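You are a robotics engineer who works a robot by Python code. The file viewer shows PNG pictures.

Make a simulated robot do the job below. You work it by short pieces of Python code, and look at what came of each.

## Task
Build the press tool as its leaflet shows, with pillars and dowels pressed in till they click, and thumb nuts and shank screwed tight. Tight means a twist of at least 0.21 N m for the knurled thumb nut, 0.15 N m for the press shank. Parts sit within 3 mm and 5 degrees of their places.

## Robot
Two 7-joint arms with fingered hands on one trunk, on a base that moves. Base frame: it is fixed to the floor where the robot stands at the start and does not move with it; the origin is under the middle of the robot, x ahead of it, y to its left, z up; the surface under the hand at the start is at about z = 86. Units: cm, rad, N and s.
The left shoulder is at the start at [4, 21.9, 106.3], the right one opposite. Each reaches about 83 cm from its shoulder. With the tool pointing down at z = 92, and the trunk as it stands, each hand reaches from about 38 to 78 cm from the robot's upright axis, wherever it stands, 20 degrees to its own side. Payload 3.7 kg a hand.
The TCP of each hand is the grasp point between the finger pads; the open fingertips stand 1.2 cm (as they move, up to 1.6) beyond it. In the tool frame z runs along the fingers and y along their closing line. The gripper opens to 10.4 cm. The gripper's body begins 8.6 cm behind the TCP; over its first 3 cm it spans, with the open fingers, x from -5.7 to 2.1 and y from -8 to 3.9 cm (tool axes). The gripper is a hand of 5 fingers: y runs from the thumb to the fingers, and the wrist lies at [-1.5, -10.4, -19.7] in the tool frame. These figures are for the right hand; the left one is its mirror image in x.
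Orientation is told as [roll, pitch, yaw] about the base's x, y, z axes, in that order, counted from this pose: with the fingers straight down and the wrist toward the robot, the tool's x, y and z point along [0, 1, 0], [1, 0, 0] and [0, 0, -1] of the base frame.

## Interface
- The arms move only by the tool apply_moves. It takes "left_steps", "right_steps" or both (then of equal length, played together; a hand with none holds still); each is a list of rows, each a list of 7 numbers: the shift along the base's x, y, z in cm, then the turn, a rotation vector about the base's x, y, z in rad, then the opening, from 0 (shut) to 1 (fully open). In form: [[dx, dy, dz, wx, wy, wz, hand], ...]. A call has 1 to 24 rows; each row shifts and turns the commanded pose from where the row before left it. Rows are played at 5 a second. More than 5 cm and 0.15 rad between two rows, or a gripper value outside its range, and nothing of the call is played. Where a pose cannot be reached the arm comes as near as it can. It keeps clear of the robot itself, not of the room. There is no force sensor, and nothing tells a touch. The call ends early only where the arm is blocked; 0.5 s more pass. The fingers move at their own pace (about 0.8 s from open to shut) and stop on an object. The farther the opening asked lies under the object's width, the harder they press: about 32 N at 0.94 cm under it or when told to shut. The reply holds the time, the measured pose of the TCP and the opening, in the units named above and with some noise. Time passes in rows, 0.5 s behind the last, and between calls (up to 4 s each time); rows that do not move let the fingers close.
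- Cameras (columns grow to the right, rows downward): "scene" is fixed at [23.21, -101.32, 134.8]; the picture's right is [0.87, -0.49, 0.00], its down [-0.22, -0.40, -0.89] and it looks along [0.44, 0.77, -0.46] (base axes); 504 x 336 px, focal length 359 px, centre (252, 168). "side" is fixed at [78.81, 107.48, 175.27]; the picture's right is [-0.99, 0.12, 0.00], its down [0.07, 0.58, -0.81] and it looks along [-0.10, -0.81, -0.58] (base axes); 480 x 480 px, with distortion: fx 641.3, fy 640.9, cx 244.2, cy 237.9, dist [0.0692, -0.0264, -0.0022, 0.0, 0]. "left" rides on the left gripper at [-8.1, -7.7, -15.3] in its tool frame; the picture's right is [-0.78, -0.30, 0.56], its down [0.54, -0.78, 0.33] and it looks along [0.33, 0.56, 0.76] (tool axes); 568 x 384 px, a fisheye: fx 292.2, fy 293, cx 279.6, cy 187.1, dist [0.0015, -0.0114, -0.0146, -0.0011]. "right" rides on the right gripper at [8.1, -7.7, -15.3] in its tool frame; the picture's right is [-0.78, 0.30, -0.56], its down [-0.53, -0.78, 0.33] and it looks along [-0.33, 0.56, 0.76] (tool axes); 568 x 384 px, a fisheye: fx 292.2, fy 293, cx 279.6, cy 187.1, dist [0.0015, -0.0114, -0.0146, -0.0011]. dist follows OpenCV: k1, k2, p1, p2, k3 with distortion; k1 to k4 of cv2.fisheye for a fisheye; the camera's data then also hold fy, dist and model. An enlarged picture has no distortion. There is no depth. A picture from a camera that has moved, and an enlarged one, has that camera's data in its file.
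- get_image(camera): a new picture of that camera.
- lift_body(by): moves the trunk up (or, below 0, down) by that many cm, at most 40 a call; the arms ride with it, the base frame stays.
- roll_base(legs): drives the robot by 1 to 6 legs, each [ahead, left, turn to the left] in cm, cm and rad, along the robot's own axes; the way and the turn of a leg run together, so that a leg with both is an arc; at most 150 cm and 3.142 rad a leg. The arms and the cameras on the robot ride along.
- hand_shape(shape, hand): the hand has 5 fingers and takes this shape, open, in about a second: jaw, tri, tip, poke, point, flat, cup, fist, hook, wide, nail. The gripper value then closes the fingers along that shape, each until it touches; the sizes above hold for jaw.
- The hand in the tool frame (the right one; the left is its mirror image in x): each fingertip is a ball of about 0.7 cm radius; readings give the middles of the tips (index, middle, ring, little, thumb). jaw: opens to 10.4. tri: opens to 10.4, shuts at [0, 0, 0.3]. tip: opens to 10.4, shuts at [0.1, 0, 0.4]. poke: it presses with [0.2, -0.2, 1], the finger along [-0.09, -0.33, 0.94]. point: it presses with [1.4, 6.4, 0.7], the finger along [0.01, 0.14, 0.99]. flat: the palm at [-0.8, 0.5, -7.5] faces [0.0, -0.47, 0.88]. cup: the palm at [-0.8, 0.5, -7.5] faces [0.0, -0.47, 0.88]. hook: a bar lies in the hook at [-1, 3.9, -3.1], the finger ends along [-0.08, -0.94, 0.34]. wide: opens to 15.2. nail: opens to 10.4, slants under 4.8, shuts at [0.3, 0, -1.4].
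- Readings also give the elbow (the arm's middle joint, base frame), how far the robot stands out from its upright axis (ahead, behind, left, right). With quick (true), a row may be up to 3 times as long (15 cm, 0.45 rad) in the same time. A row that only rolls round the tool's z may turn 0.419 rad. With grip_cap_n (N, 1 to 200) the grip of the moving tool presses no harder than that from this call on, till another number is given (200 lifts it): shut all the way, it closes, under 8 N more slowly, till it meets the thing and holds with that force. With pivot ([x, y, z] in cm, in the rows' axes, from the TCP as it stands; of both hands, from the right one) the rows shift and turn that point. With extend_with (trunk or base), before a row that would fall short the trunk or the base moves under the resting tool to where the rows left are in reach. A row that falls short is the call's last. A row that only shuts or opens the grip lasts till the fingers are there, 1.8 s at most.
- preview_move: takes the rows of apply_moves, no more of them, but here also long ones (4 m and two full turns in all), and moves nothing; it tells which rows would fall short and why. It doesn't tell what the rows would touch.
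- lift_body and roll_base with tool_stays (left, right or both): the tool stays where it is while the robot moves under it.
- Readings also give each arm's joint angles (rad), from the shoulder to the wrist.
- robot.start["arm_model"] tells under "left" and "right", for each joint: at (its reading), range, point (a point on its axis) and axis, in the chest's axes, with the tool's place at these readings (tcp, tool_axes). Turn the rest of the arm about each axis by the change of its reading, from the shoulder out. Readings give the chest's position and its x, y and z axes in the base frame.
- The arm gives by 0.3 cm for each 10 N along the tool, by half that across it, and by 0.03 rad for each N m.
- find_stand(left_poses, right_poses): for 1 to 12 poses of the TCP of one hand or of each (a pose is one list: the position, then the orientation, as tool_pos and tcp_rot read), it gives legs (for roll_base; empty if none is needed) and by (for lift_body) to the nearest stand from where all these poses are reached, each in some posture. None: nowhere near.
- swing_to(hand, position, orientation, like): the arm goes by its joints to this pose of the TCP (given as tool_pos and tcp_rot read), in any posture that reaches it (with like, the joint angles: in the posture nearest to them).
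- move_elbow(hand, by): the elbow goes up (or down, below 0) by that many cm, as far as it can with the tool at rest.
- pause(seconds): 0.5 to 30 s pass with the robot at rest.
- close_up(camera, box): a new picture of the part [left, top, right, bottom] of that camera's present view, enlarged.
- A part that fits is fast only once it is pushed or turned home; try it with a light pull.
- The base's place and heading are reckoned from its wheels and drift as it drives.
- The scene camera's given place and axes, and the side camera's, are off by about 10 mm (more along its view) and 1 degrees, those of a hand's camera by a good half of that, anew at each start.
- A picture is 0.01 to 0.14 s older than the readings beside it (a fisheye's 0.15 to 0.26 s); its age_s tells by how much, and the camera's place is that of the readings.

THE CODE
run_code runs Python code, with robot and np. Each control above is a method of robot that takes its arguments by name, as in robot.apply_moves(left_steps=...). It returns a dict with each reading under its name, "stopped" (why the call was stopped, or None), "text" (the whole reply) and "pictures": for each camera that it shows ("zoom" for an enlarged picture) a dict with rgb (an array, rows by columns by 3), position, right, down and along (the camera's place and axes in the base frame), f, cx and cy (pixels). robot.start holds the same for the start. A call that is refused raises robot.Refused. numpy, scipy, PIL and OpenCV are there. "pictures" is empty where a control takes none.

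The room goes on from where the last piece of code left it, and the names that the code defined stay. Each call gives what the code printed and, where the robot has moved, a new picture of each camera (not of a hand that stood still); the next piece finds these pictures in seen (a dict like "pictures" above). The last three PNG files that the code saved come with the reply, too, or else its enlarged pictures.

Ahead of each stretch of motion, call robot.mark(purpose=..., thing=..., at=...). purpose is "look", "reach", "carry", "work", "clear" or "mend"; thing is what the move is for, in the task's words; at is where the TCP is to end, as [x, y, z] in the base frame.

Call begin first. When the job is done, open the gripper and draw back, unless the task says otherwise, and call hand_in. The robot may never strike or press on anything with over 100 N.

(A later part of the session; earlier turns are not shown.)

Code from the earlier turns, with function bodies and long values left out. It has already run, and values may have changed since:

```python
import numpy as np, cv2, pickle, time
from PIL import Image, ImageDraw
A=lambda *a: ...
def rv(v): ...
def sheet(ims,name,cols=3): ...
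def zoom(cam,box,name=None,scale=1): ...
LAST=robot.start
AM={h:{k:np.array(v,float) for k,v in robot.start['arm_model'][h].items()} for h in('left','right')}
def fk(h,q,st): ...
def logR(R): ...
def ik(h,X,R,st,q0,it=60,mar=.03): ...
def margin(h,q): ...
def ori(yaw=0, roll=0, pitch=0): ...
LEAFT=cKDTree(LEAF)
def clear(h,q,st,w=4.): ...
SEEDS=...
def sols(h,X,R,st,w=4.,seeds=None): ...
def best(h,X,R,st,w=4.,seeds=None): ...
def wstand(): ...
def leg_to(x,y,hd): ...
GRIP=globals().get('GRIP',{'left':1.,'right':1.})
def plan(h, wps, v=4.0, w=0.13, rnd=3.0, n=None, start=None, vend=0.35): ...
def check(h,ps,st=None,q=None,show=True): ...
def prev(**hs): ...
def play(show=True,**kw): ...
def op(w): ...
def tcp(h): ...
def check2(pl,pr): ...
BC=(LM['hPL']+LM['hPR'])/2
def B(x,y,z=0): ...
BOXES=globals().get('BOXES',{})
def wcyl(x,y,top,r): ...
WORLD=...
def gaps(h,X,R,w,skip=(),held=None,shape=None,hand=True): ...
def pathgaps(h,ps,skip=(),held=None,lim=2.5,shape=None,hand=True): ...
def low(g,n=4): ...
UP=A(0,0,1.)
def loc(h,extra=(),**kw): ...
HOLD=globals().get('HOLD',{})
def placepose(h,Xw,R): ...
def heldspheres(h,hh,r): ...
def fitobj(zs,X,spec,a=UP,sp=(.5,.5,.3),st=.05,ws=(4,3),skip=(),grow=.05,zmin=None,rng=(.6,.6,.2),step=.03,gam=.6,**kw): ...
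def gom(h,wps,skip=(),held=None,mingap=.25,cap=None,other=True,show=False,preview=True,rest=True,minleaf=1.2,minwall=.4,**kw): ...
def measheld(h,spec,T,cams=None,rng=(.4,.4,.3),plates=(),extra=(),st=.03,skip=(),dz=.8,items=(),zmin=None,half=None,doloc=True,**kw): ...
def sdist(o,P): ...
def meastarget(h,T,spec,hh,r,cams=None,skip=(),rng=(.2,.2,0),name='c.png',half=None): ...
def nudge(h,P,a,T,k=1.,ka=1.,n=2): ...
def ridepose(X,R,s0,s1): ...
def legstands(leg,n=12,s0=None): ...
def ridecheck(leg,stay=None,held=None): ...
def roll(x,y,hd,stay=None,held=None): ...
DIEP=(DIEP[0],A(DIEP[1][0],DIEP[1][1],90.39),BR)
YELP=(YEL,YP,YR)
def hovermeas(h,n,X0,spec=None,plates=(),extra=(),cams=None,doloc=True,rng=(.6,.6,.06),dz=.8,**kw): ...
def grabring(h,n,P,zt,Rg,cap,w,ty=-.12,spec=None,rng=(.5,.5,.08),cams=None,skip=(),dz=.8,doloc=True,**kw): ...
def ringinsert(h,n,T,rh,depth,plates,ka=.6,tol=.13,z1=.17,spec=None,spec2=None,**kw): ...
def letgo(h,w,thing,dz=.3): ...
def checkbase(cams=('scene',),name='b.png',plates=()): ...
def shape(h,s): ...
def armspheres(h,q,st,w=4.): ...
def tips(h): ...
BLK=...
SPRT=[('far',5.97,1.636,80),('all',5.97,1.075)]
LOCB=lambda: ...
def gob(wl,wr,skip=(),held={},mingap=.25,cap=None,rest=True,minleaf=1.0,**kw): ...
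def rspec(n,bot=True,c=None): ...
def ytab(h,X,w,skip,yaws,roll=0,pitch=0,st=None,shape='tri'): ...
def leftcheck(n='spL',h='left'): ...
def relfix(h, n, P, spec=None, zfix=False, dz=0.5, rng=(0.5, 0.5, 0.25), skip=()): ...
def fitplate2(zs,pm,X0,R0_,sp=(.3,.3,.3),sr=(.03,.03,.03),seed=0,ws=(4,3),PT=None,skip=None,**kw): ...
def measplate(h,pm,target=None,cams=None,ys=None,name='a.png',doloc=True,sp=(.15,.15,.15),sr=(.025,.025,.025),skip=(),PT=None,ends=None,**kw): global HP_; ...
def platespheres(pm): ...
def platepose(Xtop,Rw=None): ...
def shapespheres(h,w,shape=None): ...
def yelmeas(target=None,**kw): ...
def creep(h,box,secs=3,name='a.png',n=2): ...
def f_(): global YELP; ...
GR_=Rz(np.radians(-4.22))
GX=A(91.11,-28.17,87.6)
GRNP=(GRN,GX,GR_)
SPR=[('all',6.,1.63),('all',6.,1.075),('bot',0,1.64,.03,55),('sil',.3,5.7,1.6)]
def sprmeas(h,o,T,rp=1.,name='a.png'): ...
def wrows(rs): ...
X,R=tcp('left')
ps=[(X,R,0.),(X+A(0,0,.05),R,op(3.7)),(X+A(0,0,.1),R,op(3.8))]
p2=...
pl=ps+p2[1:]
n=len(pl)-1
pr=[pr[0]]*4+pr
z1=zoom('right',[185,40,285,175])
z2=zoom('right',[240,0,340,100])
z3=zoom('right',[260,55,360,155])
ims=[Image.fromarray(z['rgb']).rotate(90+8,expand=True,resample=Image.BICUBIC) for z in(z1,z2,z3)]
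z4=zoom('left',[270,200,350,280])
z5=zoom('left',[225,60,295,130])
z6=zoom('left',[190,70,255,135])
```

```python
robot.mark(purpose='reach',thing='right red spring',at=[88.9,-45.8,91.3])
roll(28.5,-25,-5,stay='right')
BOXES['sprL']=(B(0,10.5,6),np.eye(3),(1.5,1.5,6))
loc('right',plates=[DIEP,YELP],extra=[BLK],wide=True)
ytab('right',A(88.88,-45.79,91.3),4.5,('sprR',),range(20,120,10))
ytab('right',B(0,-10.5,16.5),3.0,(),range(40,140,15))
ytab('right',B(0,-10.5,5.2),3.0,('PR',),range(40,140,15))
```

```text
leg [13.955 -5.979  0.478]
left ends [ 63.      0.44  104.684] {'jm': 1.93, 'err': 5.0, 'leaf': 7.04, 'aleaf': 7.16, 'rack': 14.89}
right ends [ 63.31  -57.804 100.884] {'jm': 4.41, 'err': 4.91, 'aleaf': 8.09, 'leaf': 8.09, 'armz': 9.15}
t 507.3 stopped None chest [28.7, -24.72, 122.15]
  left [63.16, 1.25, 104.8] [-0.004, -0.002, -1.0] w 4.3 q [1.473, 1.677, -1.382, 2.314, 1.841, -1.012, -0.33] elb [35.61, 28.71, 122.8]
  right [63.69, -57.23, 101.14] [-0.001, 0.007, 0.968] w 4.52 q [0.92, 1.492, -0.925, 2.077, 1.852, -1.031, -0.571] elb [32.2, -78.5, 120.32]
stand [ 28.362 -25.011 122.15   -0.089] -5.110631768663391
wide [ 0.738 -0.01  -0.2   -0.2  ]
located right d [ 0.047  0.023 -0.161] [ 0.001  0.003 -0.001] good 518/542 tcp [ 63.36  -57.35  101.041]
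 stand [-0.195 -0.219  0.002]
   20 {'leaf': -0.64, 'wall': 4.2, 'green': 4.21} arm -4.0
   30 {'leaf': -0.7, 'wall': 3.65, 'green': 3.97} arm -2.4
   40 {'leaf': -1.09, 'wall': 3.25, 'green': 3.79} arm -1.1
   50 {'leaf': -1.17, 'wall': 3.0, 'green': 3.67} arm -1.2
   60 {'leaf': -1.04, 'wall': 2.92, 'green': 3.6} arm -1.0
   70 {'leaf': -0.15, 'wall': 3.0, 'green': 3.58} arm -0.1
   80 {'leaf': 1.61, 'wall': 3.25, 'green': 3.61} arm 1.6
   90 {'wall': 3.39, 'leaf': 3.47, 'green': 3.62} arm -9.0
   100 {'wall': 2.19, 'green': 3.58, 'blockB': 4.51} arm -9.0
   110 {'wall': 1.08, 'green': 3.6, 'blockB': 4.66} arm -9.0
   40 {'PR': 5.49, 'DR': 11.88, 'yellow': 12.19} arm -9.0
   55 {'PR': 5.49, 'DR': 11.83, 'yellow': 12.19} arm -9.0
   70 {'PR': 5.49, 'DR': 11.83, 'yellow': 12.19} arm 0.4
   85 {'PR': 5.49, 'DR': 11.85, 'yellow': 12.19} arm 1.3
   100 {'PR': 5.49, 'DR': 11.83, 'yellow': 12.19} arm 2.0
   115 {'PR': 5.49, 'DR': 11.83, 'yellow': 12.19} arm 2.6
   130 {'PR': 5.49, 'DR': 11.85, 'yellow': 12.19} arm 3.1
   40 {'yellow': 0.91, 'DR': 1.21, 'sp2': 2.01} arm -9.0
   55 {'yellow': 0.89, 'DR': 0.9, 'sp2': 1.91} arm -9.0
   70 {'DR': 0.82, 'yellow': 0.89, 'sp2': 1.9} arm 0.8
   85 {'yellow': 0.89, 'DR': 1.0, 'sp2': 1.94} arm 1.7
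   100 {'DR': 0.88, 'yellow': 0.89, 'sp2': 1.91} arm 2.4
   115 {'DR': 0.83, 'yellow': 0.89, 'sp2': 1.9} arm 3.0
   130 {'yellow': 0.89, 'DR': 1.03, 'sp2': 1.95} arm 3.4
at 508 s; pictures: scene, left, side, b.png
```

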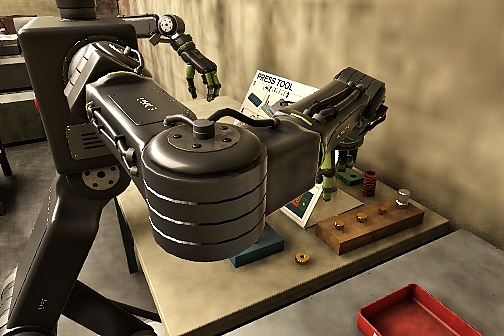

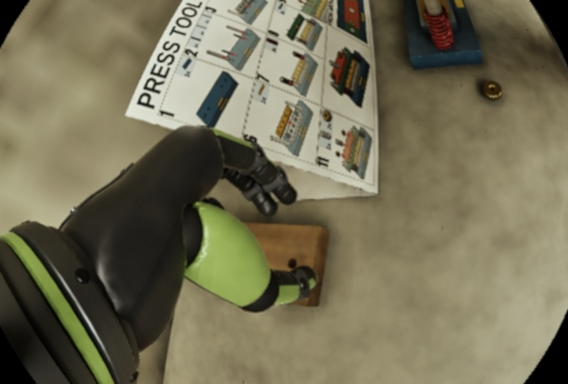

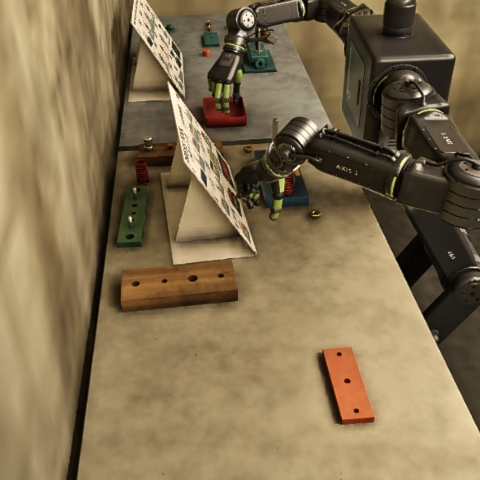

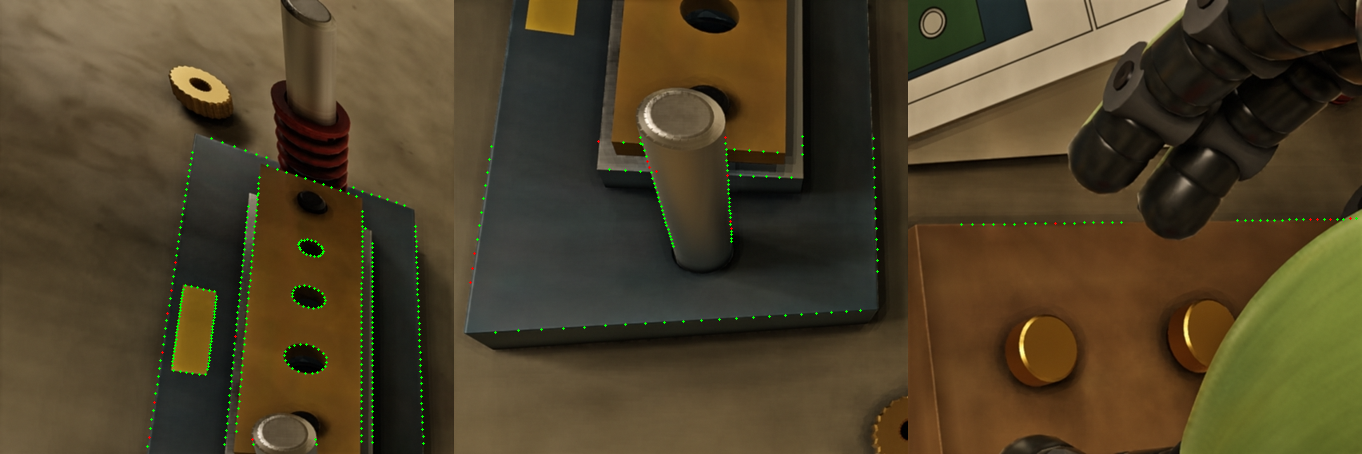

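```python
SR=A(88.88,-45.79,86.)
st=wstand(); q0=A(LAST['right_joint angles'])
for roll_ in(0,-5,5):
  for pit in(0,-5,-10):
    out=[]
    for yaw in(65,70,75,80,85,90):
        R=ori(yaw,roll_,pit); m=[]
        for dz in(5.25,7.6):
            X=SR+dz*UP; s,q,c=best('right',X,R,st,4.5,seeds=[q0,A(1.3,.9,-1.5,.8,2.1,-1.1,-1.2)]); g=gaps('right',X,R,4.5,('sprR',))
            m.append((min(g['leaf'],c['leaf'] if c else 9),g['wall'],margin('right',q).min() if c else -1,q[3] if c else 0))
        out.append('%d: l%.1f w%.1f m%.2f e%.2f'%(yaw,*np.min(m,0)))
    print(roll_,pit,' | '.join(out))
```

```text
0 0 65: l-1.7 w2.9 m0.83 e0.87 | 70: l-0.8 w3.0 m0.71 e0.78 | 75: l0.1 w3.1 m0.64 e0.68 | 80: l1.1 w3.2 m0.52 e0.56 | 85: l2.0 w3.4 m0.35 e0.38 | 90: l1.1 w3.4 m-1.00 e0.00
0 -5 65: l-0.8 w3.2 m0.78 e0.89 | 70: l0.2 w3.2 m0.75 e0.79 | 75: l1.3 w3.3 m0.64 e0.67 | 80: l2.3 w3.4 m0.49 e0.52 | 85: l2.7 w3.5 m0.24 e0.28 | 90: l4.2 w3.4 m-1.00 e0.00
0 -10 65: l0.3 w3.5 m0.71 e0.89 | 70: l1.3 w3.5 m0.69 e0.78 | 75: l2.4 w3.5 m0.62 e0.65 | 80: l3.5 w3.5 m0.44 e0.47 | 85: l4.2 w3.5 m-1.00 e0.00 | 90: l5.5 w3.3 m-1.00 e0.00
-5 0 65: l-2.2 w3.6 m0.83 e1.00 | 70: l-1.5 w3.6 m0.79 e0.93 | 75: l-0.5 w3.7 m0.82 e0.86 | 80: l0.5 w3.8 m0.68 e0.77 | 85: l1.6 w4.0 m0.63 e0.67 | 90: l2.5 w4.2 m0.51 e0.54
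-5 -5 65: l-1.5 w3.7 m0.89 e1.02 | 70: l-0.4 w3.7 m0.80 e0.94 | 75: l0.6 w3.8 m0.76 e0.85 | 80: l1.7 w3.9 m0.70 e0.75 | 85: l2.8 w4.0 m0.59 e0.62 | 90: l3.7 w4.2 m0.43 e0.46
-5 -10 65: l-0.5 w3.9 m0.94 e1.03 | 70: l0.6 w3.9 m0.73 e0.94 | 75: l1.8 w3.9 m0.69 e0.84 | 80: l2.9 w4.0 m0.68 e0.72 | 85: l4.0 w4.0 m0.53 e0.56 | 90: l4.2 w4.2 m0.29 e0.33
5 0 65: l-0.7 w2.3 m0.66 e0.70 | 70: l0.1 w2.3 m0.54 e0.57 | 75: l0.9 w2.4 m0.37 e0.40 | 80: l1.6 w2.5 m-1.00 e0.00 | 85: l2.6 w2.7 m-1.00 e0.00 | 90: l3.5 w2.1 m-1.00 e0.00
5 -5 65: l0.1 w2.5 m0.68 e0.72 | 70: l1.1 w2.5 m0.55 e0.58 | 75: l2.0 w2.5 m0.35 e0.39 | 80: l2.3 w2.6 m-1.00 e0.00 | 85: l3.9 w2.7 m-1.00 e0.00 | 90: l4.8 w2.0 m-1.00 e0.00
5 -10 65: l1.1 w2.8 m0.69 e0.73 | 70: l2.2 w2.8 m0.54 e0.58 | 75: l3.2 w2.7 m0.31 e0.35 | 80: l4.2 w2.7 m-1.00 e0.00 | 85: l5.1 w2.8 m-1.00 e0.00 | 90: l6.1 w2.0 m-1.00 e0.00
at 508 s; pictures: none, as the robot has not moved
```

```python
Rg=ori(83,-2,-4)
Xh=SR+A(0,0,7.3)+A(0,.2,0)
gom('right',[(A(76,-59,100),ori(68,-1,-2),op(4.5)),(A(87.5,-55,98),Rg,op(4.5)),(Xh+A(0,-1,1.5),Rg,None,2.),(Xh,Rg,None,1.)],rnd=4)
loc('right',base=False,plates=[GRNP],extra=[BLK,(SR,SPRT),(A(86.875,-57.5,93.19),[('far',0,1.243,80)])])
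P=hovermeas('right','sprR',SR,spec=SPR,cams=('right','scene','side'),doloc=False,dz=3.5)
```

```text
right 15 rows {'leaf': (2.28, 15), 'wall': (3.72, 15), 'chest': (9.92, 15), 'armz': (107.29, 15), '-err': (-0.02, 13), 'jm': (0.44, 0)} q [ 1.25   0.348 -1.022  0.607  1.75  -1.389 -1.433] elb [ 58.959 -58.525 113.684]
gaps right {'sprR': (0.64, 15), 'leaf': (2.29, 15)}
arm-arm (32.2, 0)
preview: ['every row is in reach']
at [ 89.311 -45.526  93.42 ] want [ 88.88 -45.59  93.3 ] q [1.246, 0.337, -0.977, 0.599, 1.709, -1.4, -1.438] w 4.52
located right d [-0.15   0.109 -0.189] [ 0.001 -0.002  0.   ] good 310/342 tcp [ 89.161 -45.418  93.232]
fit [ 88.892 -45.78   85.977  -0.002  -0.003] ['right 155/204', 'scene 175/208', 'side 131/145']
sprR [ 88.892 -45.78   85.977] d [ 0.012  0.01  -0.023] in tool [ 0.532 -0.92   7.191] score 0.75
at 512 s; pictures: scene, right, side, b.png, a.png
```

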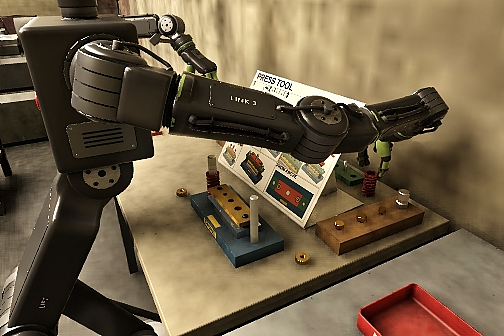

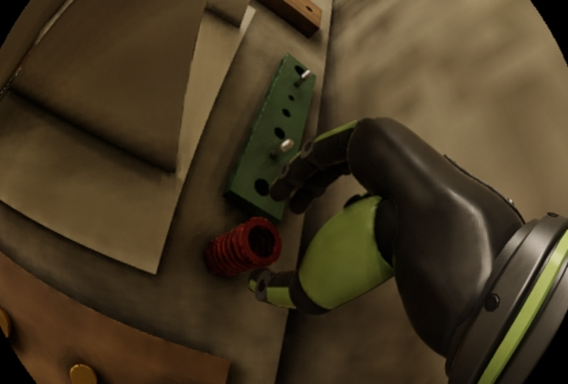

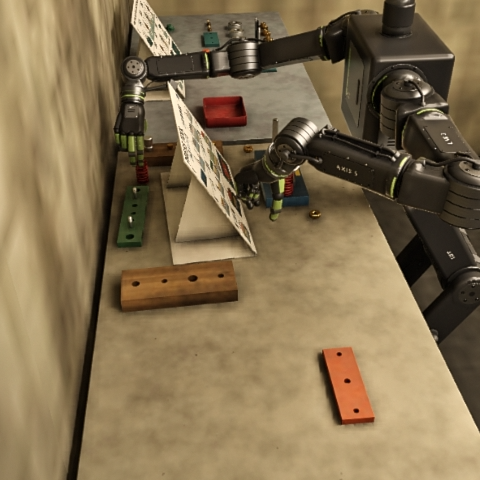

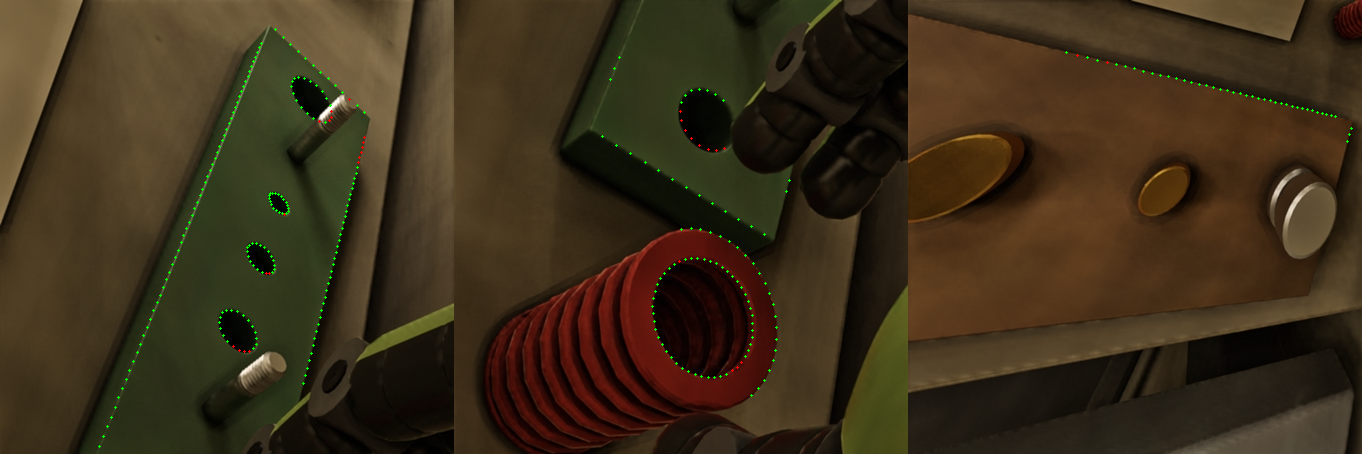

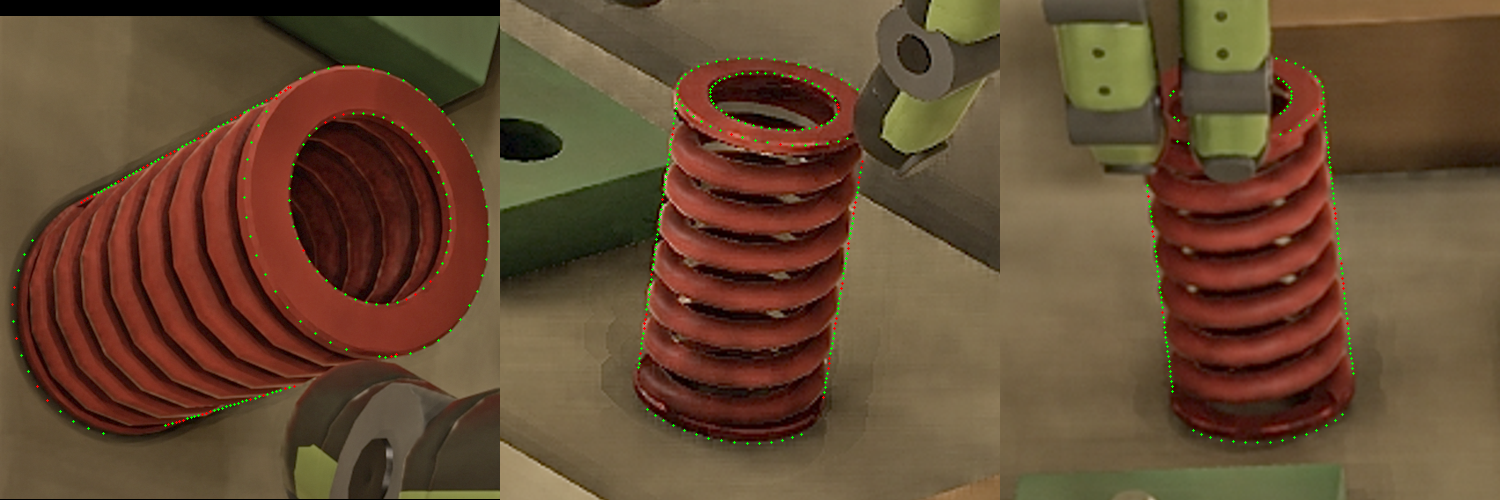

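```python
PS=A(P[0],P[1],86.)
LK=dict(base=False,plates=[GRNP],extra=[BLK,(A(86.875,-57.5,93.19),[('far',0,1.243,80)])])
grabring('right','sprR',PS,5.2,Rg,12,4.5,ty=-.22,spec=SPR,cams=('right','scene','side'),dz=3.5,rng=(.3,.3,.08),**LK)
```

```text
gaps right {'sprR': (0.25, 0.7)}
w 2.3 [[0.95, 1.68, 0.38], [-0.95, 1.83, 0.38], [-2.5, -0.7, -6.23], [-3.63, -0.67, -6.87], [0.04, -2.13, 0.3]]
located right d [-0.006  0.069 -0.115] [0.003 0.005 0.002] good 231/249 tcp [ 88.917 -45.574  91.234]
fit [ 89.007 -45.751  85.954   0.004  -0.   ] ['right 112/177', 'scene 150/179', 'side 90/109']
moved [ 0.116  0.028 -0.046] tilt [ 0.004 -0.   ] score 0.68
held {'p': array([ 0.028, -0.525,  5.257]), 'a': array([-0.03 ,  0.069, -0.997])}
at 514 s; pictures: scene, right, side, b.png, a.png
```

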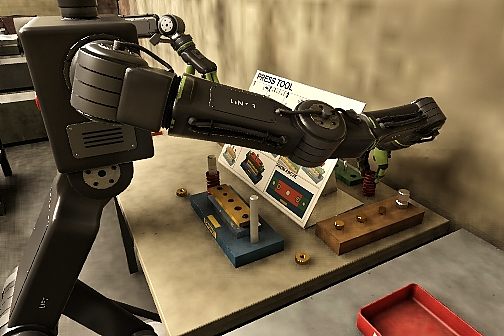

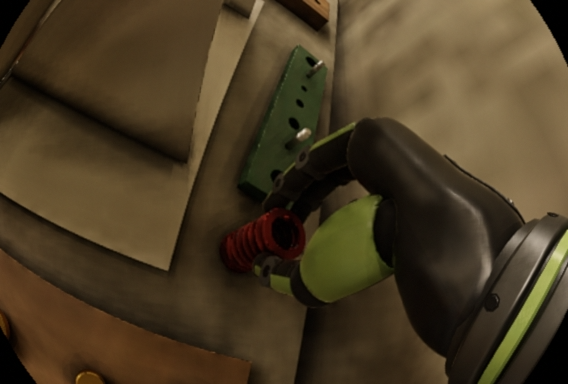

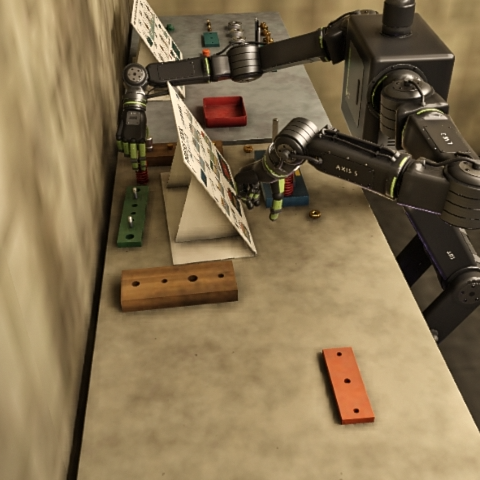

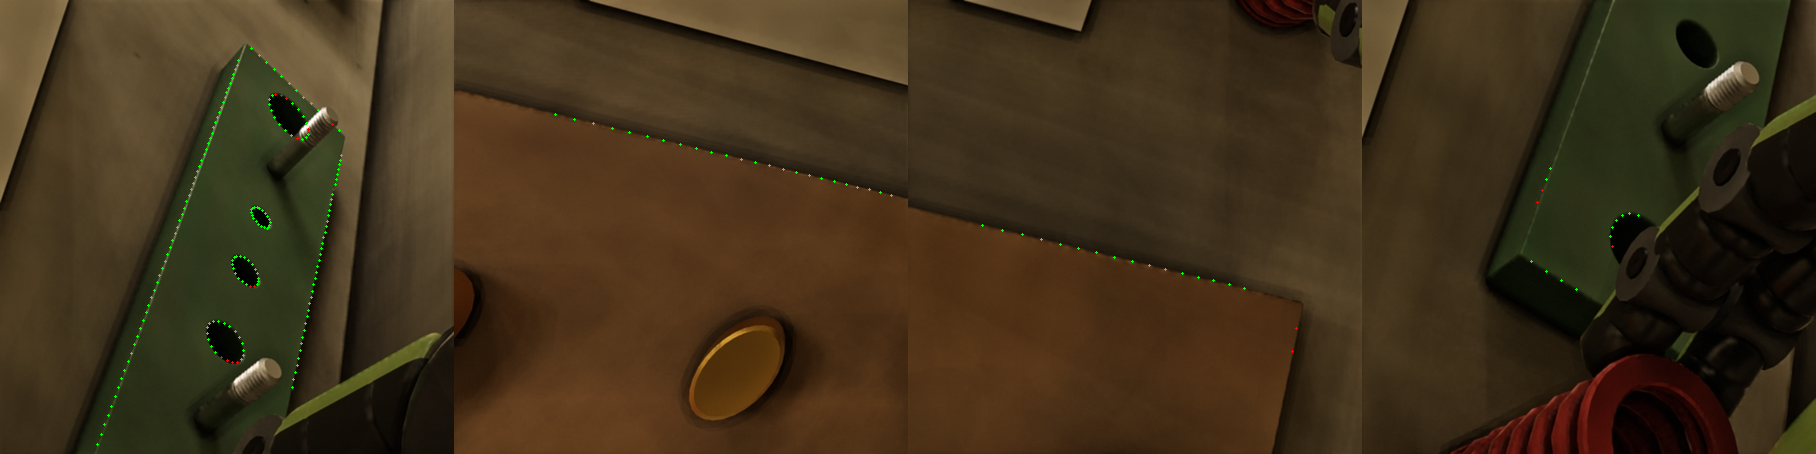

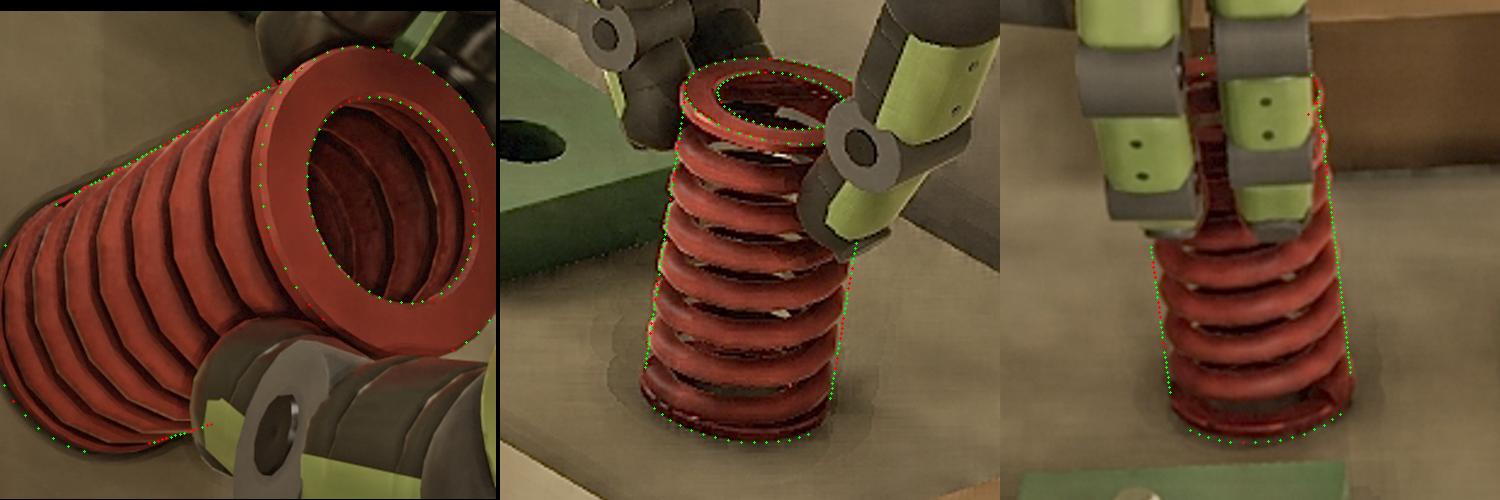

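```python
WORLD.pop('sprR',None); TPR=B(0,-10.5,10.5)
robot.mark(purpose='carry',thing='right red spring',at=[51.6,-51.1,94.0])
X,R=tcp('right'); Xh,Rh=placepose('right',TPR+A(0,0,.9),ori(98))
gom('right',[(X+A(0,-.3,1.5),None,None,1.),(X+A(-.3,-3.6,5.5),None,None,2.),(A(87,-54.5,101.5),None,None,3.),(A(74,-57,104),ori(86,-2,-4),None),(Xh+A(5,-2,2.2),Rh,None),(Xh+A(0,0,1),Rh,None,2.),(Xh,Rh,None,1.)],held=heldspheres('right',6,1.65),rnd=3.5)
P,a=sprmeas('right','scene',TPR,rp=.8)
```

```text
right 20 rows {'leaf': (2.8, 0), 'wall': (3.61, 1), 'chest': (9.48, 0), 'armz': (105.24, 0), '-err': (-0.01, 20), 'jm': (0.2, 20)} q [ 0.805  1.599 -0.731  2.315  2.269 -1.259 -1.164] elb [ 29.482 -78.524 123.11 ]
gaps right {'bench': (-0.05, 0), 'PR': (1.24, 20), 'shank': (2.2, 6.3)}
arm-arm (32.2, 0)
preview: ['every row is in reach']
at [ 51.38  -50.925 105.531] want [ 51.478 -50.979 105.455] q [0.913, 1.592, -0.819, 2.316, 2.267, -1.267, -1.143] w 2.29
located right d [-0.147 -0.198 -0.054] [ 0.    -0.003  0.   ] good 351/386 tcp [ 51.234 -51.124 105.477]
fit [ 51.618 -51.14  100.089  -0.021  -0.008] ['right 120/147', 'scene 32/46']
off [-0.013 -0.017  0.813] [-0.021 -0.008  1.   ]
held {'p': array([-0.193, -0.435,  5.38 ]), 'a': array([-0.013,  0.063, -0.998])}
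at 520 s; pictures: scene, right, side, a.png
```

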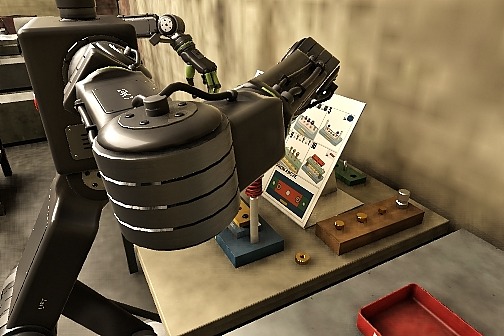

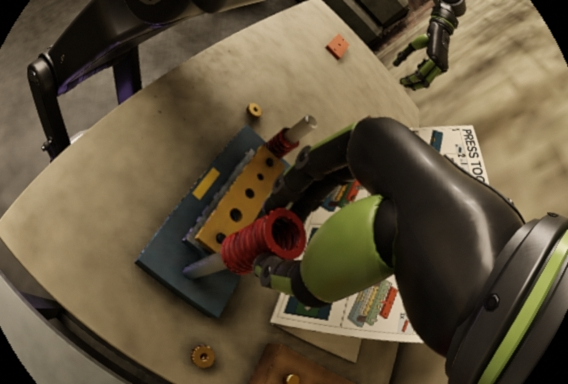

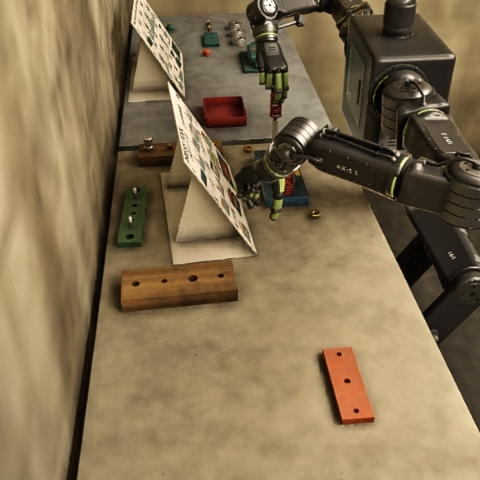

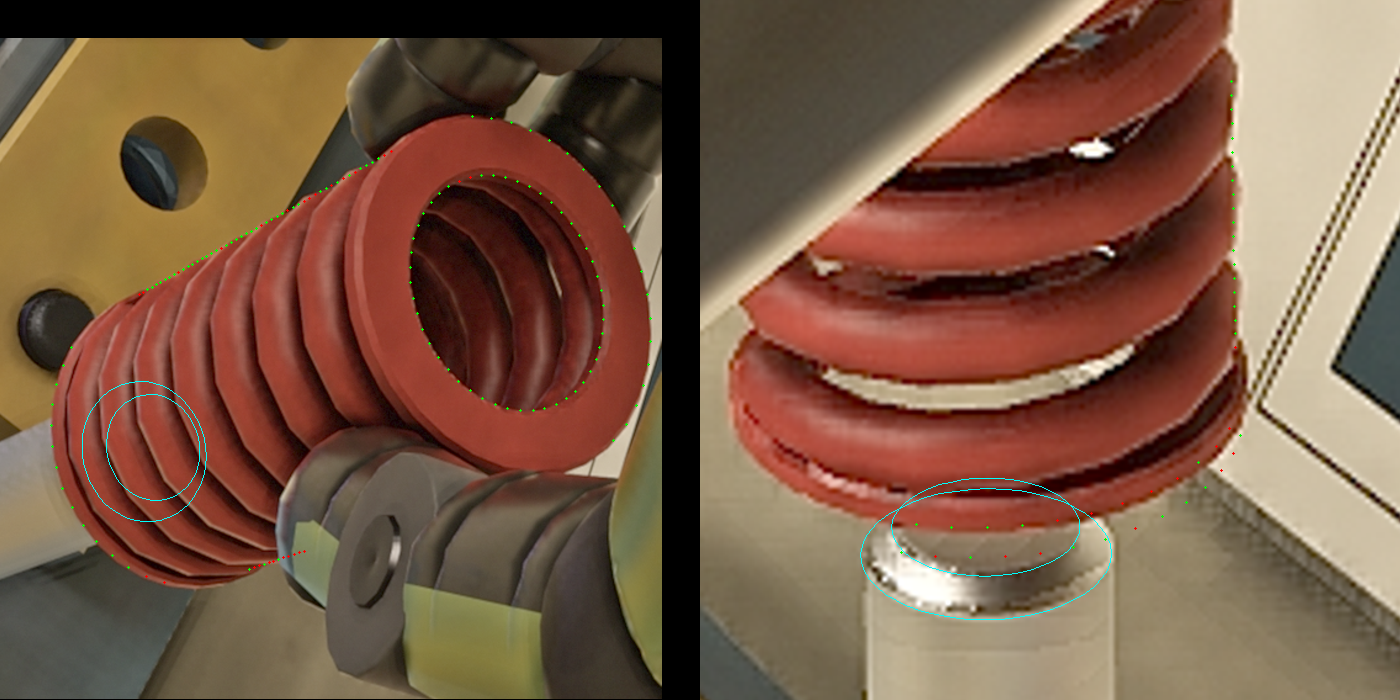

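```python
X,R=tcp('right'); dz=X[2]-(BC[2]+5.22)
ps=plan('right',[(X+A(.05,0,-2.),None,None,.6),(X+A(.15,0,-dz+1),None,None,1.5),(X+A(.15,0,-dz),None,None,.5)],rnd=0)
check('right',ps); g=pathgaps('right',[(p[0],p[1],op(2.9)) for p in ps]); print(len(ps),dz)
assert min(v[0] for v in g.values())>.2
play(right=ps,show=False)
HOLD['right']['p']=A(-.1,-.5,5.2)
P,a=sprmeas('right','scene',B(0,-10.5,0),rp=.8)
```

```text
right 12 rows {'leaf': (13.09, 12), 'wall': (38.49, 0), 'chest': (15.26, 0), 'armz': (108.01, 12), '-err': (-0.01, 4), 'jm': (0.19, 0)} q [ 0.694  1.541 -1.047  2.265  2.032 -1.006 -1.344] elb [ 30.461 -78.647 120.829]
gaps right {'PR': (0.6, 6.7), 'yellow': (0.7, 12), 'DR': (0.77, 12), 'sp2': (1.74, 12)}
13 11.480757514895387
located right d [-0.161 -0.061 -0.022] [-0.001 -0.     0.   ] good 248/301 tcp [ 51.353 -51.146  94.171]
fit [ 51.604 -51.235  88.913  -0.006  -0.019] ['right 85/120', 'scene 69/73']
off [-0.028 -0.112  0.137] [-0.006 -0.019  1.   ]
held {'p': array([-0.071, -0.472,  5.243]), 'a': array([-0.023,  0.049, -0.999])}
at 523 s; pictures: scene, right, side, a.png
```

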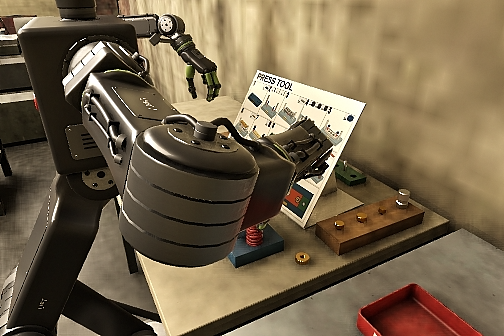

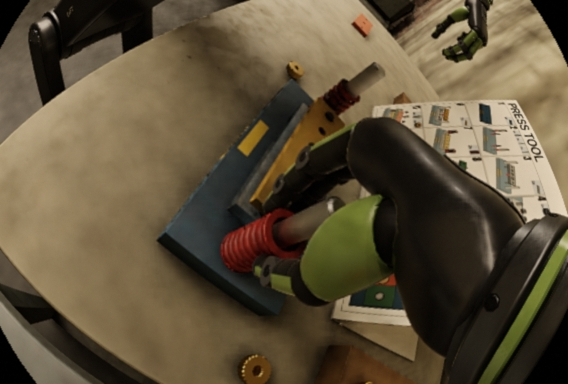

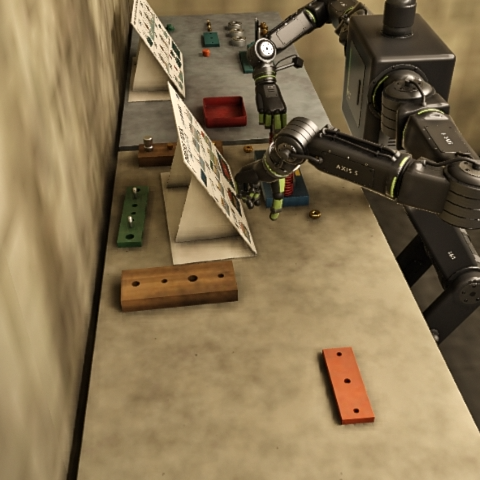

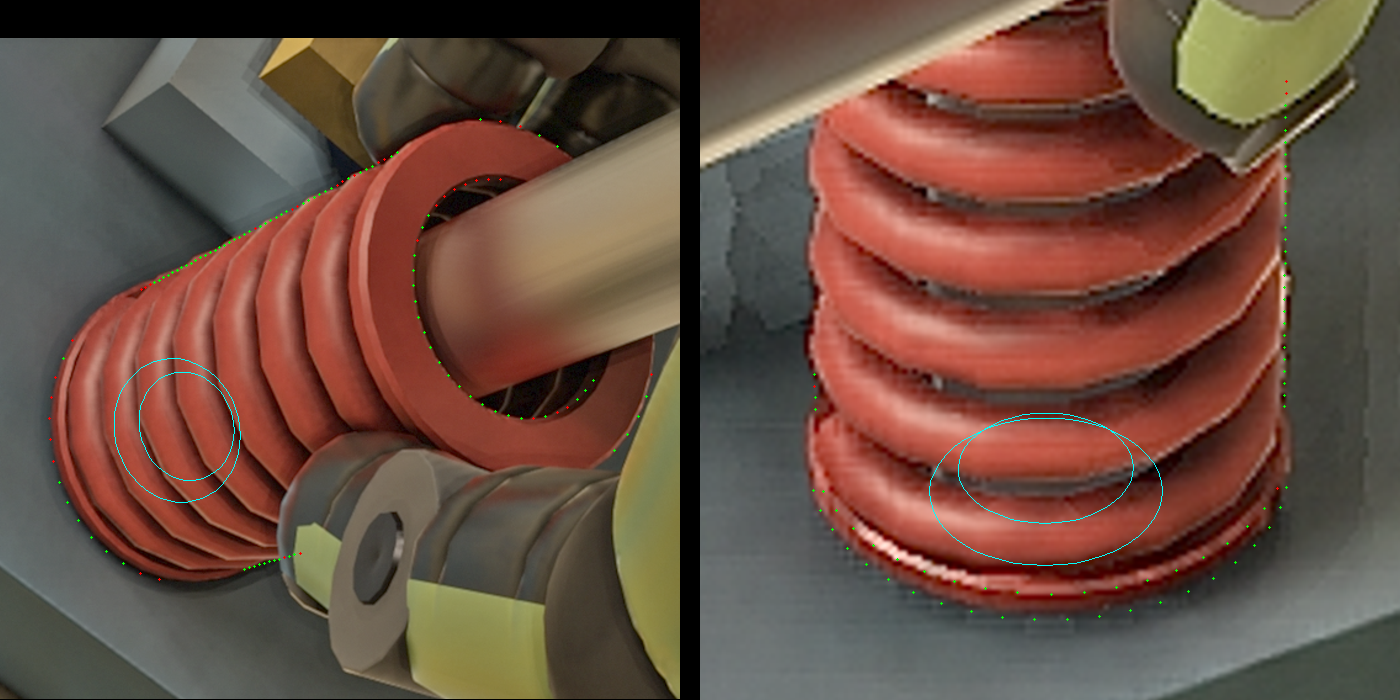

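```python
WORLD['sprR']=wcyl(*B(0,-10.5,6),1.65)
GC=GX+GR_@A(0,11.3,0); print(GC, AM['left']['range'].T, fk('left',A(LAST['left_joint angles']),wstand())[2])
def gripR(yaw,lean,pit): return ori(yaw,-lean,pit)
R=gripR(-4.2,12,0); print('wrist',R@A(1.5,-10.4,-19.7))
def chain(h,poses,st,q0,w=6.,n=4):
    q=A(q0); out=[]; prevp=None
    for X,R in poses:
        m={}
        for t in (np.arange(1,n+1)/n if prevp else [1]):
            Xi,Ri=(X,R) if not prevp else (prevp[0]+t*(X-prevp[0]),rv(t*logR(R@prevp[1].T))@prevp[1])
            q,e=ik(h,Xi,Ri,st,q,mar=.05); c=clear(h,q,st,w); c['jm']=margin(h,q).min(); c['err']=-e
            for k,v in c.items(): m[k]=min(m.get(k,999),v)
        out.append((q,m)); prevp=(X,R)
    return out
qL=A(LAST['left_joint angles'])
def evalstand(x,y,hd,z=122.2,lean=12,verbose=False):
    st=A(x,y,z,np.radians(hd)); Rg=gripR(-4.2,lean,0); Rq=gripR(-1.2,lean,0); s0=wstand(); X0,R0_=ridepose(*tcp('left'),s0,st); X0[2]+=z-s0[2]
    Pk=ori(-80,-15,0)
    P=[(X0,R0_),(A(88,-3,98),Pk),(A(91.9,-17.7,88),Pk),(A(92.6,-6.4,88),Pk),(A(91,-8,96),gripR(-30,lean,0)),(GC+A(0,0,3),Rg),(GC+A(0,0,-.4),Rg),(GC+A(-1,1,4),gripR(-4.2,lean,8)),(A(89,9,93),gripR(-10,lean,5)),(A(56,4,99),gripR(-15,lean,0)),(A(52,-25,104),Rq),(B(0,0,12.5),Rq),(B(0,0,7.2),Rq)]
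    o=chain('left',P,st,qL)
    if verbose:
        for (X,R),(q,m) in zip(P,o): print(X,q,low(m,9))
    return [min(m[k] for q,m in o[a:b]) for a,b in((1,4),(4,9),(9,13)) for k in('leaf','jm','err','chest')]
for x,y,hd in[(28,-1,-22),(28,-1,-28),(28,-1,-35),(30.5,-1,-30),(30,-5,-30),(28,-6,-35),(26,-3,-40),(26,2,-35),(29,3,-30),(26,-5,-45)]:
    print(x,y,hd,np.round(evalstand(x,y,hd),2))
```

```text
[ 91.942 -16.901  87.6  ] [[-1.152 -0.401 -2.566  0.035 -2.862 -2.007 -3.002]
 [ 2.967  2.566  2.566  2.513  2.862  2.007  3.002]] [[ 33.465 -10.038 122.14 ]
 [ 34.013  -3.2   122.13 ]
 [ 33.77    6.309 122.204]
 [ 35.193  28.557 122.576]
 [ 43.531  23.897 123.305]
 [ 58.467  10.793 124.537]
 [ 60.265   7.984 120.158]]
wrist [-9.965  6.31  18.958]
28 -1 -22 [  3.93   0.1   -9.42   7.37  -1.53   0.73  -0.02  10.16   5.25   0.05 -10.14   1.85]
28 -1 -28 [  2.89   0.1   -0.15   8.13  -1.31   0.69  -0.02  11.8    4.55   0.05 -11.72   2.19]
28 -1 -35 [  4.26   0.39  -0.02  12.03  -1.08   0.61  -0.01  13.55   3.89   0.05 -13.54   2.48]
30.5 -1 -30 [  6.11   0.37  -0.02  11.17  -0.93   0.56  -0.02  12.51   5.15   0.05 -13.21  -0.19]
<string>:27: RuntimeWarning: divide by zero encountered in scalar divide
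30 -5 -30 [  4.19   0.38  -0.01  12.28  -1.03   0.59  -0.02  13.57   0.82   0.05 -28.34  11.68]
28 -6 -35 [  0.54   0.38  -0.01  13.52  -1.16   0.63  -0.02  14.8    0.73   0.05 -25.71  11.7 ]
26 -3 -40 [  0.13   0.39  -0.02  13.62  -1.22   0.65  -0.02  15.05   0.93   0.05 -25.29  11.71]
26 2 -35 [  3.26   0.1   -0.42   9.17  -1.32   0.69  -0.02  12.55   4.72   0.05 -11.2    2.93]
29 3 -30 [  4.04   0.1   -0.15   7.82  -1.14   0.63  -0.02  11.21   5.27   0.05 -10.37   1.5 ]
26 -5 -45 [ -1.42   0.37  -0.02  15.54  -1.18   0.61  -0.01  16.51   5.75   0.05 -17.47   9.39]
at 523 s; pictures: none, as the robot has not moved
```

```python
evalstand(28,-1,-35,verbose=True)
st=A(28,-1,122.2,np.radians(-35)); 
for lean in(8,12,16,20):
  for pit in(0,3,6):
    R=gripR(-4.2,lean,pit); X=GC+A(0,0,-.4); s,q,c=best('left',X,R,st,6.5); g=gaps('left',X,R,6.5,('green','studL','studR','bench'),shape='tri')
    H,F,U=armspheres('left',q,st,6.5); d=lambda S:(LEAFT.query(S[:,:3])[0]-S[:,3]).min()
    print(lean,pit,'best %.1f'%s,'H %.1f F %.1f'%(d(H),d(F)),low(g,3),q,fk('left',q,st)[2][3])
```

```text
[ 70.625   3.822 104.798] [ 1.47   1.675 -1.384  2.324  1.831 -1.007 -0.319] {'err': -0.01, 'jm': 0.19, 'leaf': 6.4, 'chest': 17.42, 'wall': 21.75, 'armz': 116.43}
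[88. -3. 98.] [ 1.366  1.137 -1.457  1.387  2.083 -1.074 -0.625] {'err': -0.01, 'jm': 0.39, 'wall': 1.28, 'leaf': 4.26, 'chest': 16.93, 'armz': 111.67}
[ 91.9 -17.7  88. ] [ 1.258  0.546 -1.455  0.681  2.108 -1.018 -0.832] {'wall': -2.75, 'err': -0.02, 'jm': 0.65, 'leaf': 6.11, 'chest': 12.03, 'armz': 101.67}
[92.6 -6.4 88. ] [ 1.198  0.849 -1.426  0.919  2.148 -1.044 -0.906] {'wall': -3.05, 'err': -0.0, 'jm': 0.71, 'leaf': 9.4, 'chest': 12.84, 'armz': 101.67}
[91. -8. 96.] [ 1.534  1.102 -1.756  1.694  1.152 -0.763  0.949] {'wall': -1.23, 'err': -0.0, 'jm': 0.81, 'leaf': 1.82, 'chest': 15.72, 'armz': 103.79}
[ 91.942 -16.901  90.6  ] [ 1.412  0.727 -1.742  1.495  0.782 -1.036  1.685] {'leaf': -1.08, 'err': -0.01, 'jm': 0.81, 'wall': 1.58, 'chest': 13.84, 'armz': 104.58}
[ 91.942 -16.901  87.2  ] [ 1.351  0.7   -1.758  1.441  0.729 -0.981  1.72 ] {'leaf': -0.69, 'err': -0.01, 'jm': 0.81, 'wall': 1.58, 'chest': 13.55, 'armz': 101.18}
[ 90.942 -15.901  91.6  ] [ 1.445  0.752 -1.717  1.471  1.    -1.053  1.544] {'leaf': -0.28, 'err': -0.0, 'jm': 0.82, 'wall': 1.72, 'chest': 13.71, 'armz': 102.63}
[89.  9. 93.] [ 1.463  1.52  -1.774  1.906  1.052 -0.801  1.131] {'err': -0.01, 'jm': 0.61, 'leaf': 0.97, 'wall': 2.85, 'chest': 15.64, 'armz': 107.09}
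[56.  4. 99.] [ 0.641  0.959 -0.585  2.463  1.191 -1.957  1.489] {'err': -13.54, 'jm': 0.05, 'leaf': 3.89, 'wall': 13.07, 'chest': 14.67, 'armz': 102.06}
[ 52. -25. 104.] [ 1.749 -0.046 -1.657  2.09   1.239 -1.917  2.738] {'err': -9.07, 'jm': 0.05, 'chest': 2.48, 'leaf': 8.47, 'wall': 20.78, 'armz': 115.05}
[ 51.851 -40.625 101.276] [ 1.543 -0.351 -1.614  1.372  0.941 -1.829  2.313] {'err': -0.02, 'jm': 0.05, 'chest': 3.33, 'leaf': 12.89, 'wall': 27.4, 'armz': 115.26}
[ 51.851 -40.625  95.976] [ 1.389 -0.351 -1.651  1.344  0.795 -1.805  2.308] {'err': -0.02, 'jm': 0.05, 'chest': 3.09, 'leaf': 11.28, 'wall': 32.94, 'armz': 109.96}
8 0 best -0.2 H 0.7 F -0.2 {'wall': 1.42, 'leaf': 4.13, 'foot': 4.15} [ 0.925  0.601 -1.044  1.412  0.461 -1.267  1.329] [ 71.577  15.576 106.684]
8 3 best 0.2 H 1.5 F 0.2 {'wall': 1.25, 'foot': 4.34, 'leaf': 4.94} [ 0.949  0.596 -1.047  1.374  0.532 -1.271  1.295] [ 71.857  15.212 107.182]
8 6 best 0.6 H 2.2 F 0.6 {'wall': 1.09, 'foot': 4.56, 'leaf': 5.67} [ 0.973  0.589 -1.049  1.334  0.601 -1.276  1.26 ] [ 72.106  14.812 107.65 ]
12 0 best 0.7 H 1.3 F 0.7 {'wall': 1.41, 'foot': 4.15, 'leaf': 4.35} [ 0.888  0.629 -1.009  1.44   0.467 -1.209  1.349] [ 71.258  16.751 106.225]
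12 3 best 1.0 H 1.9 F 1.0 {'wall': 1.24, 'foot': 4.35, 'leaf': 5.28} [ 0.913  0.625 -1.013  1.405  0.54  -1.214  1.318] [ 71.567  16.412 106.727]
12 6 best 1.3 H 2.5 F 1.3 {'wall': 1.1, 'foot': 4.56, 'leaf': 5.67} [ 0.938  0.619 -1.017  1.365  0.611 -1.221  1.283] [ 71.848  16.002 107.204]
16 0 best 1.1 H 1.7 F 1.1 {'wall': 1.4, 'foot': 4.15, 'leaf': 4.58} [ 0.849  0.654 -0.973  1.464  0.472 -1.146  1.369] [ 70.878  17.867 105.756]
16 3 best 1.6 H 2.2 F 1.6 {'wall': 1.24, 'foot': 4.34, 'leaf': 5.51} [ 0.845  0.634 -0.923  1.43   0.525 -1.171  1.306] [ 70.784  17.32  105.514]
16 6 best 2.1 H 2.8 F 2.1 {'wall': 1.1, 'foot': 4.55, 'leaf': 5.67} [ 0.867  0.626 -0.921  1.391  0.593 -1.184  1.271] [ 71.058  16.892 105.904]
20 0 best 1.8 H 2.0 F 1.8 {'wall': 1.39, 'foot': 4.14, 'leaf': 4.76} [ 0.807  0.677 -0.935  1.485  0.478 -1.081  1.387] [ 70.434  18.931 105.269]
20 3 best 2.2 H 2.5 F 2.2 {'wall': 1.24, 'foot': 4.34, 'leaf': 5.51} [ 0.836  0.675 -0.945  1.452  0.556 -1.091  1.356] [ 70.813  18.596 105.8  ]
20 6 best 2.7 H 3.1 F 2.7 {'wall': 1.1, 'foot': 4.54, 'leaf': 5.67} [ 0.864  0.671 -0.953  1.415  0.631 -1.101  1.324] [ 71.158  18.218 106.294]
at 523 s; pictures: none, as the robot has not moved
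```

```python
def sc(h,X,R,st,w=4.,seeds=None):
    o=[(min(margin(h,q).min()*10,c['leaf'],c['chest']),q) for q,c in sols(h,X,R,st,w,seeds or SEEDS[:4])]
    return max([a[0] for a in o]) if o else -9
t0=time.time()
for x,y,hd in[(17,-15,-32),(20,-20,-20),(22,-25,-15),(24,-25,-25),(26,-25,-25),(24,-20,-25),(24,-28,-15),(22,-28,-5),(26,-22,-35),(22,-20,-35),(22,-22,-10),(20,-25,0),(22,-15,-20),(24,-12,-30)]:
    st=A(x,y,122.2,np.radians(hd)); r=[]
    r.append(min(sc('left',B(0,0,z),gripR(-1.2,12,0),st,6) for z in(7.2,12.5)))
    r.append(min(sc('left',B(0,0,z),gripR(-1.2,6,0),st,6) for z in(9.3,12.5)))
    r.append(sc('left',A(52.3,32.5,87.1),gripR(-1.5,6,0),st,6))
    r.append(max(sc('right',A(80.9,-57.2,90.4),ori(yw),st,3) for yw in(10,40)))
    r.append(max(sc('right',A(86.9,-57.5,92.4),ori(yw),st,3) for yw in(10,40)))
    r.append(max(min(sc('right',B(0,yy,z),ori(yw),st,3) for yy,z in((3.6,14),(-3.1,8.5))) for yw in(30,60,125)))
    print(x,y,hd,np.round(r,1),np.hypot(x-35,y+56).round(1))
print(time.time()-t0)
```

```text
17 -15 -32 [ 0.8  0.7  2.7 -9.  -9.   7. ] 44.8
20 -20 -20 [ 0.6  0.7  5.3  1.1 -9.   3.8] 39.0
22 -25 -15 [ 0.8  1.3  4.1  6.1 -0.3  5.1] 33.6
24 -25 -25 [ 1.   1.   4.4  5.1 -0.3  4.6] 32.9
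26 -25 -25 [ 1.1  1.   3.4  6.1 -0.3  4.8] 32.3
24 -20 -25 [ 0.7  1.1  3.7  1.1 -9.   3.9] 37.6
24 -28 -15 [0.5 0.7 4.1 6.1 3.7 5.5] 30.1
22 -28 -5 [1.  1.1 6.1 6.1 4.9 4.7] 30.9
26 -22 -35 [ 1.2  1.   1.6  1.1 -9.   3.6] 35.2
22 -20 -35 [ 0.8  0.8  1.8 -9.  -9.   4.9] 38.3
22 -22 -10 [ 0.8  1.   5.6  6.1 -0.3  5.2] 36.4
20 -25 0 [2.1 1.5 7.1 6.1 4.9 4.7] 34.4
22 -15 -20 [ 0.8  0.8  3.4  1.1 -9.   3.4] 43.0
24 -12 -30 [ 0.8  0.8  2.1 -9.  -9.   4.4] 45.4
8.132355690002441
at 523 s; pictures: none, as the robot has not moved
```

```python
def yawrange(h,X,st,y0,w=3.,q0=None,step=10,roll_=0):
    s,q0,c=best(h,X,ori(y0),st,w) if q0 is None else (1,q0,None)
    if q0 is None: return None
    out=[]
    for sg in(-1,1):
        q=q0; y=y0
        while abs(y-y0)<250:
            q2,e=ik(h,X,ori(y+sg*step),st,q,mar=.08); c=clear(h,q2,st,w)
            if e>.05 or c['leaf']<1.5 or c['chest']<2: break
            q=q2; y+=sg*step
        out.append(y)
    return out
for x,y,hd in[(20,-25,0),(20,-25,8),(18,-25,5),(18,-28,5),(20,-22,5),(22,-24,5),(20,-27,0),(18,-25,12),(22,-26,10),(16,-28,10)]:
    st=A(x,y,122.2,np.radians(hd)); r=[]
    r.append(min(sc('left',B(0,0,z),gripR(-1.2,12,0),st,6) for z in(7.2,12.5)))
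    r.append(min(sc('left',B(0,0,z),gripR(-1.2,6,0),st,6) for z in(9.3,12.5)))
    r.append(sc('left',A(52.3,32.5,87.1),gripR(-1.5,6,0),st,6))
    r.append(max(sc('right',A(80.9,-57.2,90.4),ori(yw),st,3) for yw in(10,40)))
    r.append(max(sc('right',A(86.9,-57.5,92.4),ori(yw),st,3) for yw in(10,25,40)))
    r.append(max(min(sc('right',B(0,yy,z),ori(yw),st,3) for yy,z in((3.6,14),(-3.1,8.5))) for yw in(30,60,125)))
    print(x,y,hd,np.round(r,1),np.hypot(x-35,y+56).round(1),[yawrange('right',B(0,yy,11),st,90) for yy in(6.6,0,-6.6)],[yawrange('left',B(0,yy,11),st,-70) for yy in(6.6,)])
```

```text
20 -25 0 [2.1 1.5 7.1 6.1 4.9 4.7] 34.4 [[70, 270], [70, 260], [60, 250]] [[-230, 50]]
20 -25 8 [1.7 1.1 8.4 6.1 4.9 3.5] 34.4 [[80, 280], [80, 270], [70, 250]] [[-190, 20]]
18 -25 5 [2.3 1.7 8.5 6.1 4.7 4.7] 35.4 [[70, 270], [70, 260], [60, 250]] [[-200, 40]]
18 -28 5 [2.8 2.2 8.2 6.1 4.9 4.8] 32.8 [[60, 270], [70, 260], [60, 250]] [[-220, 60]]
20 -22 5 [1.2 0.6 8.5 6.1 4.9 3.9] 37.2 [[80, 270], [70, 260], [60, 250]] [[-180, 20]]
22 -24 5 [1.6 1.  7.7 6.1 4.9 3.2] 34.5 [[90, 280], [90, 270], [70, 260]] [[-200, 20]]
20 -27 0 [2.  1.4 7.5 6.1 4.9 4.8] 32.6 [[70, 270], [70, 260], [60, 250]] [[-260, 50]]
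18 -25 12 [ 1.4  0.7 10.8  6.1  4.9  3.7] 35.4 [[80, 270], [80, 270], [70, 250]] [[-170, 20]]
22 -26 10 [1.5 0.9 8.3 6.1 4.9 2.5] 32.7 [[90, 290], [90, 280], [90, 250]] [[-190, 20]]
16 -28 10 [ 2.7  2.1 11.6  6.1  4.9  4.9] 33.8 [[60, 270], [70, 260], [60, 250]] [[-190, 40]]
at 523 s; pictures: none, as the robot has not moved
```

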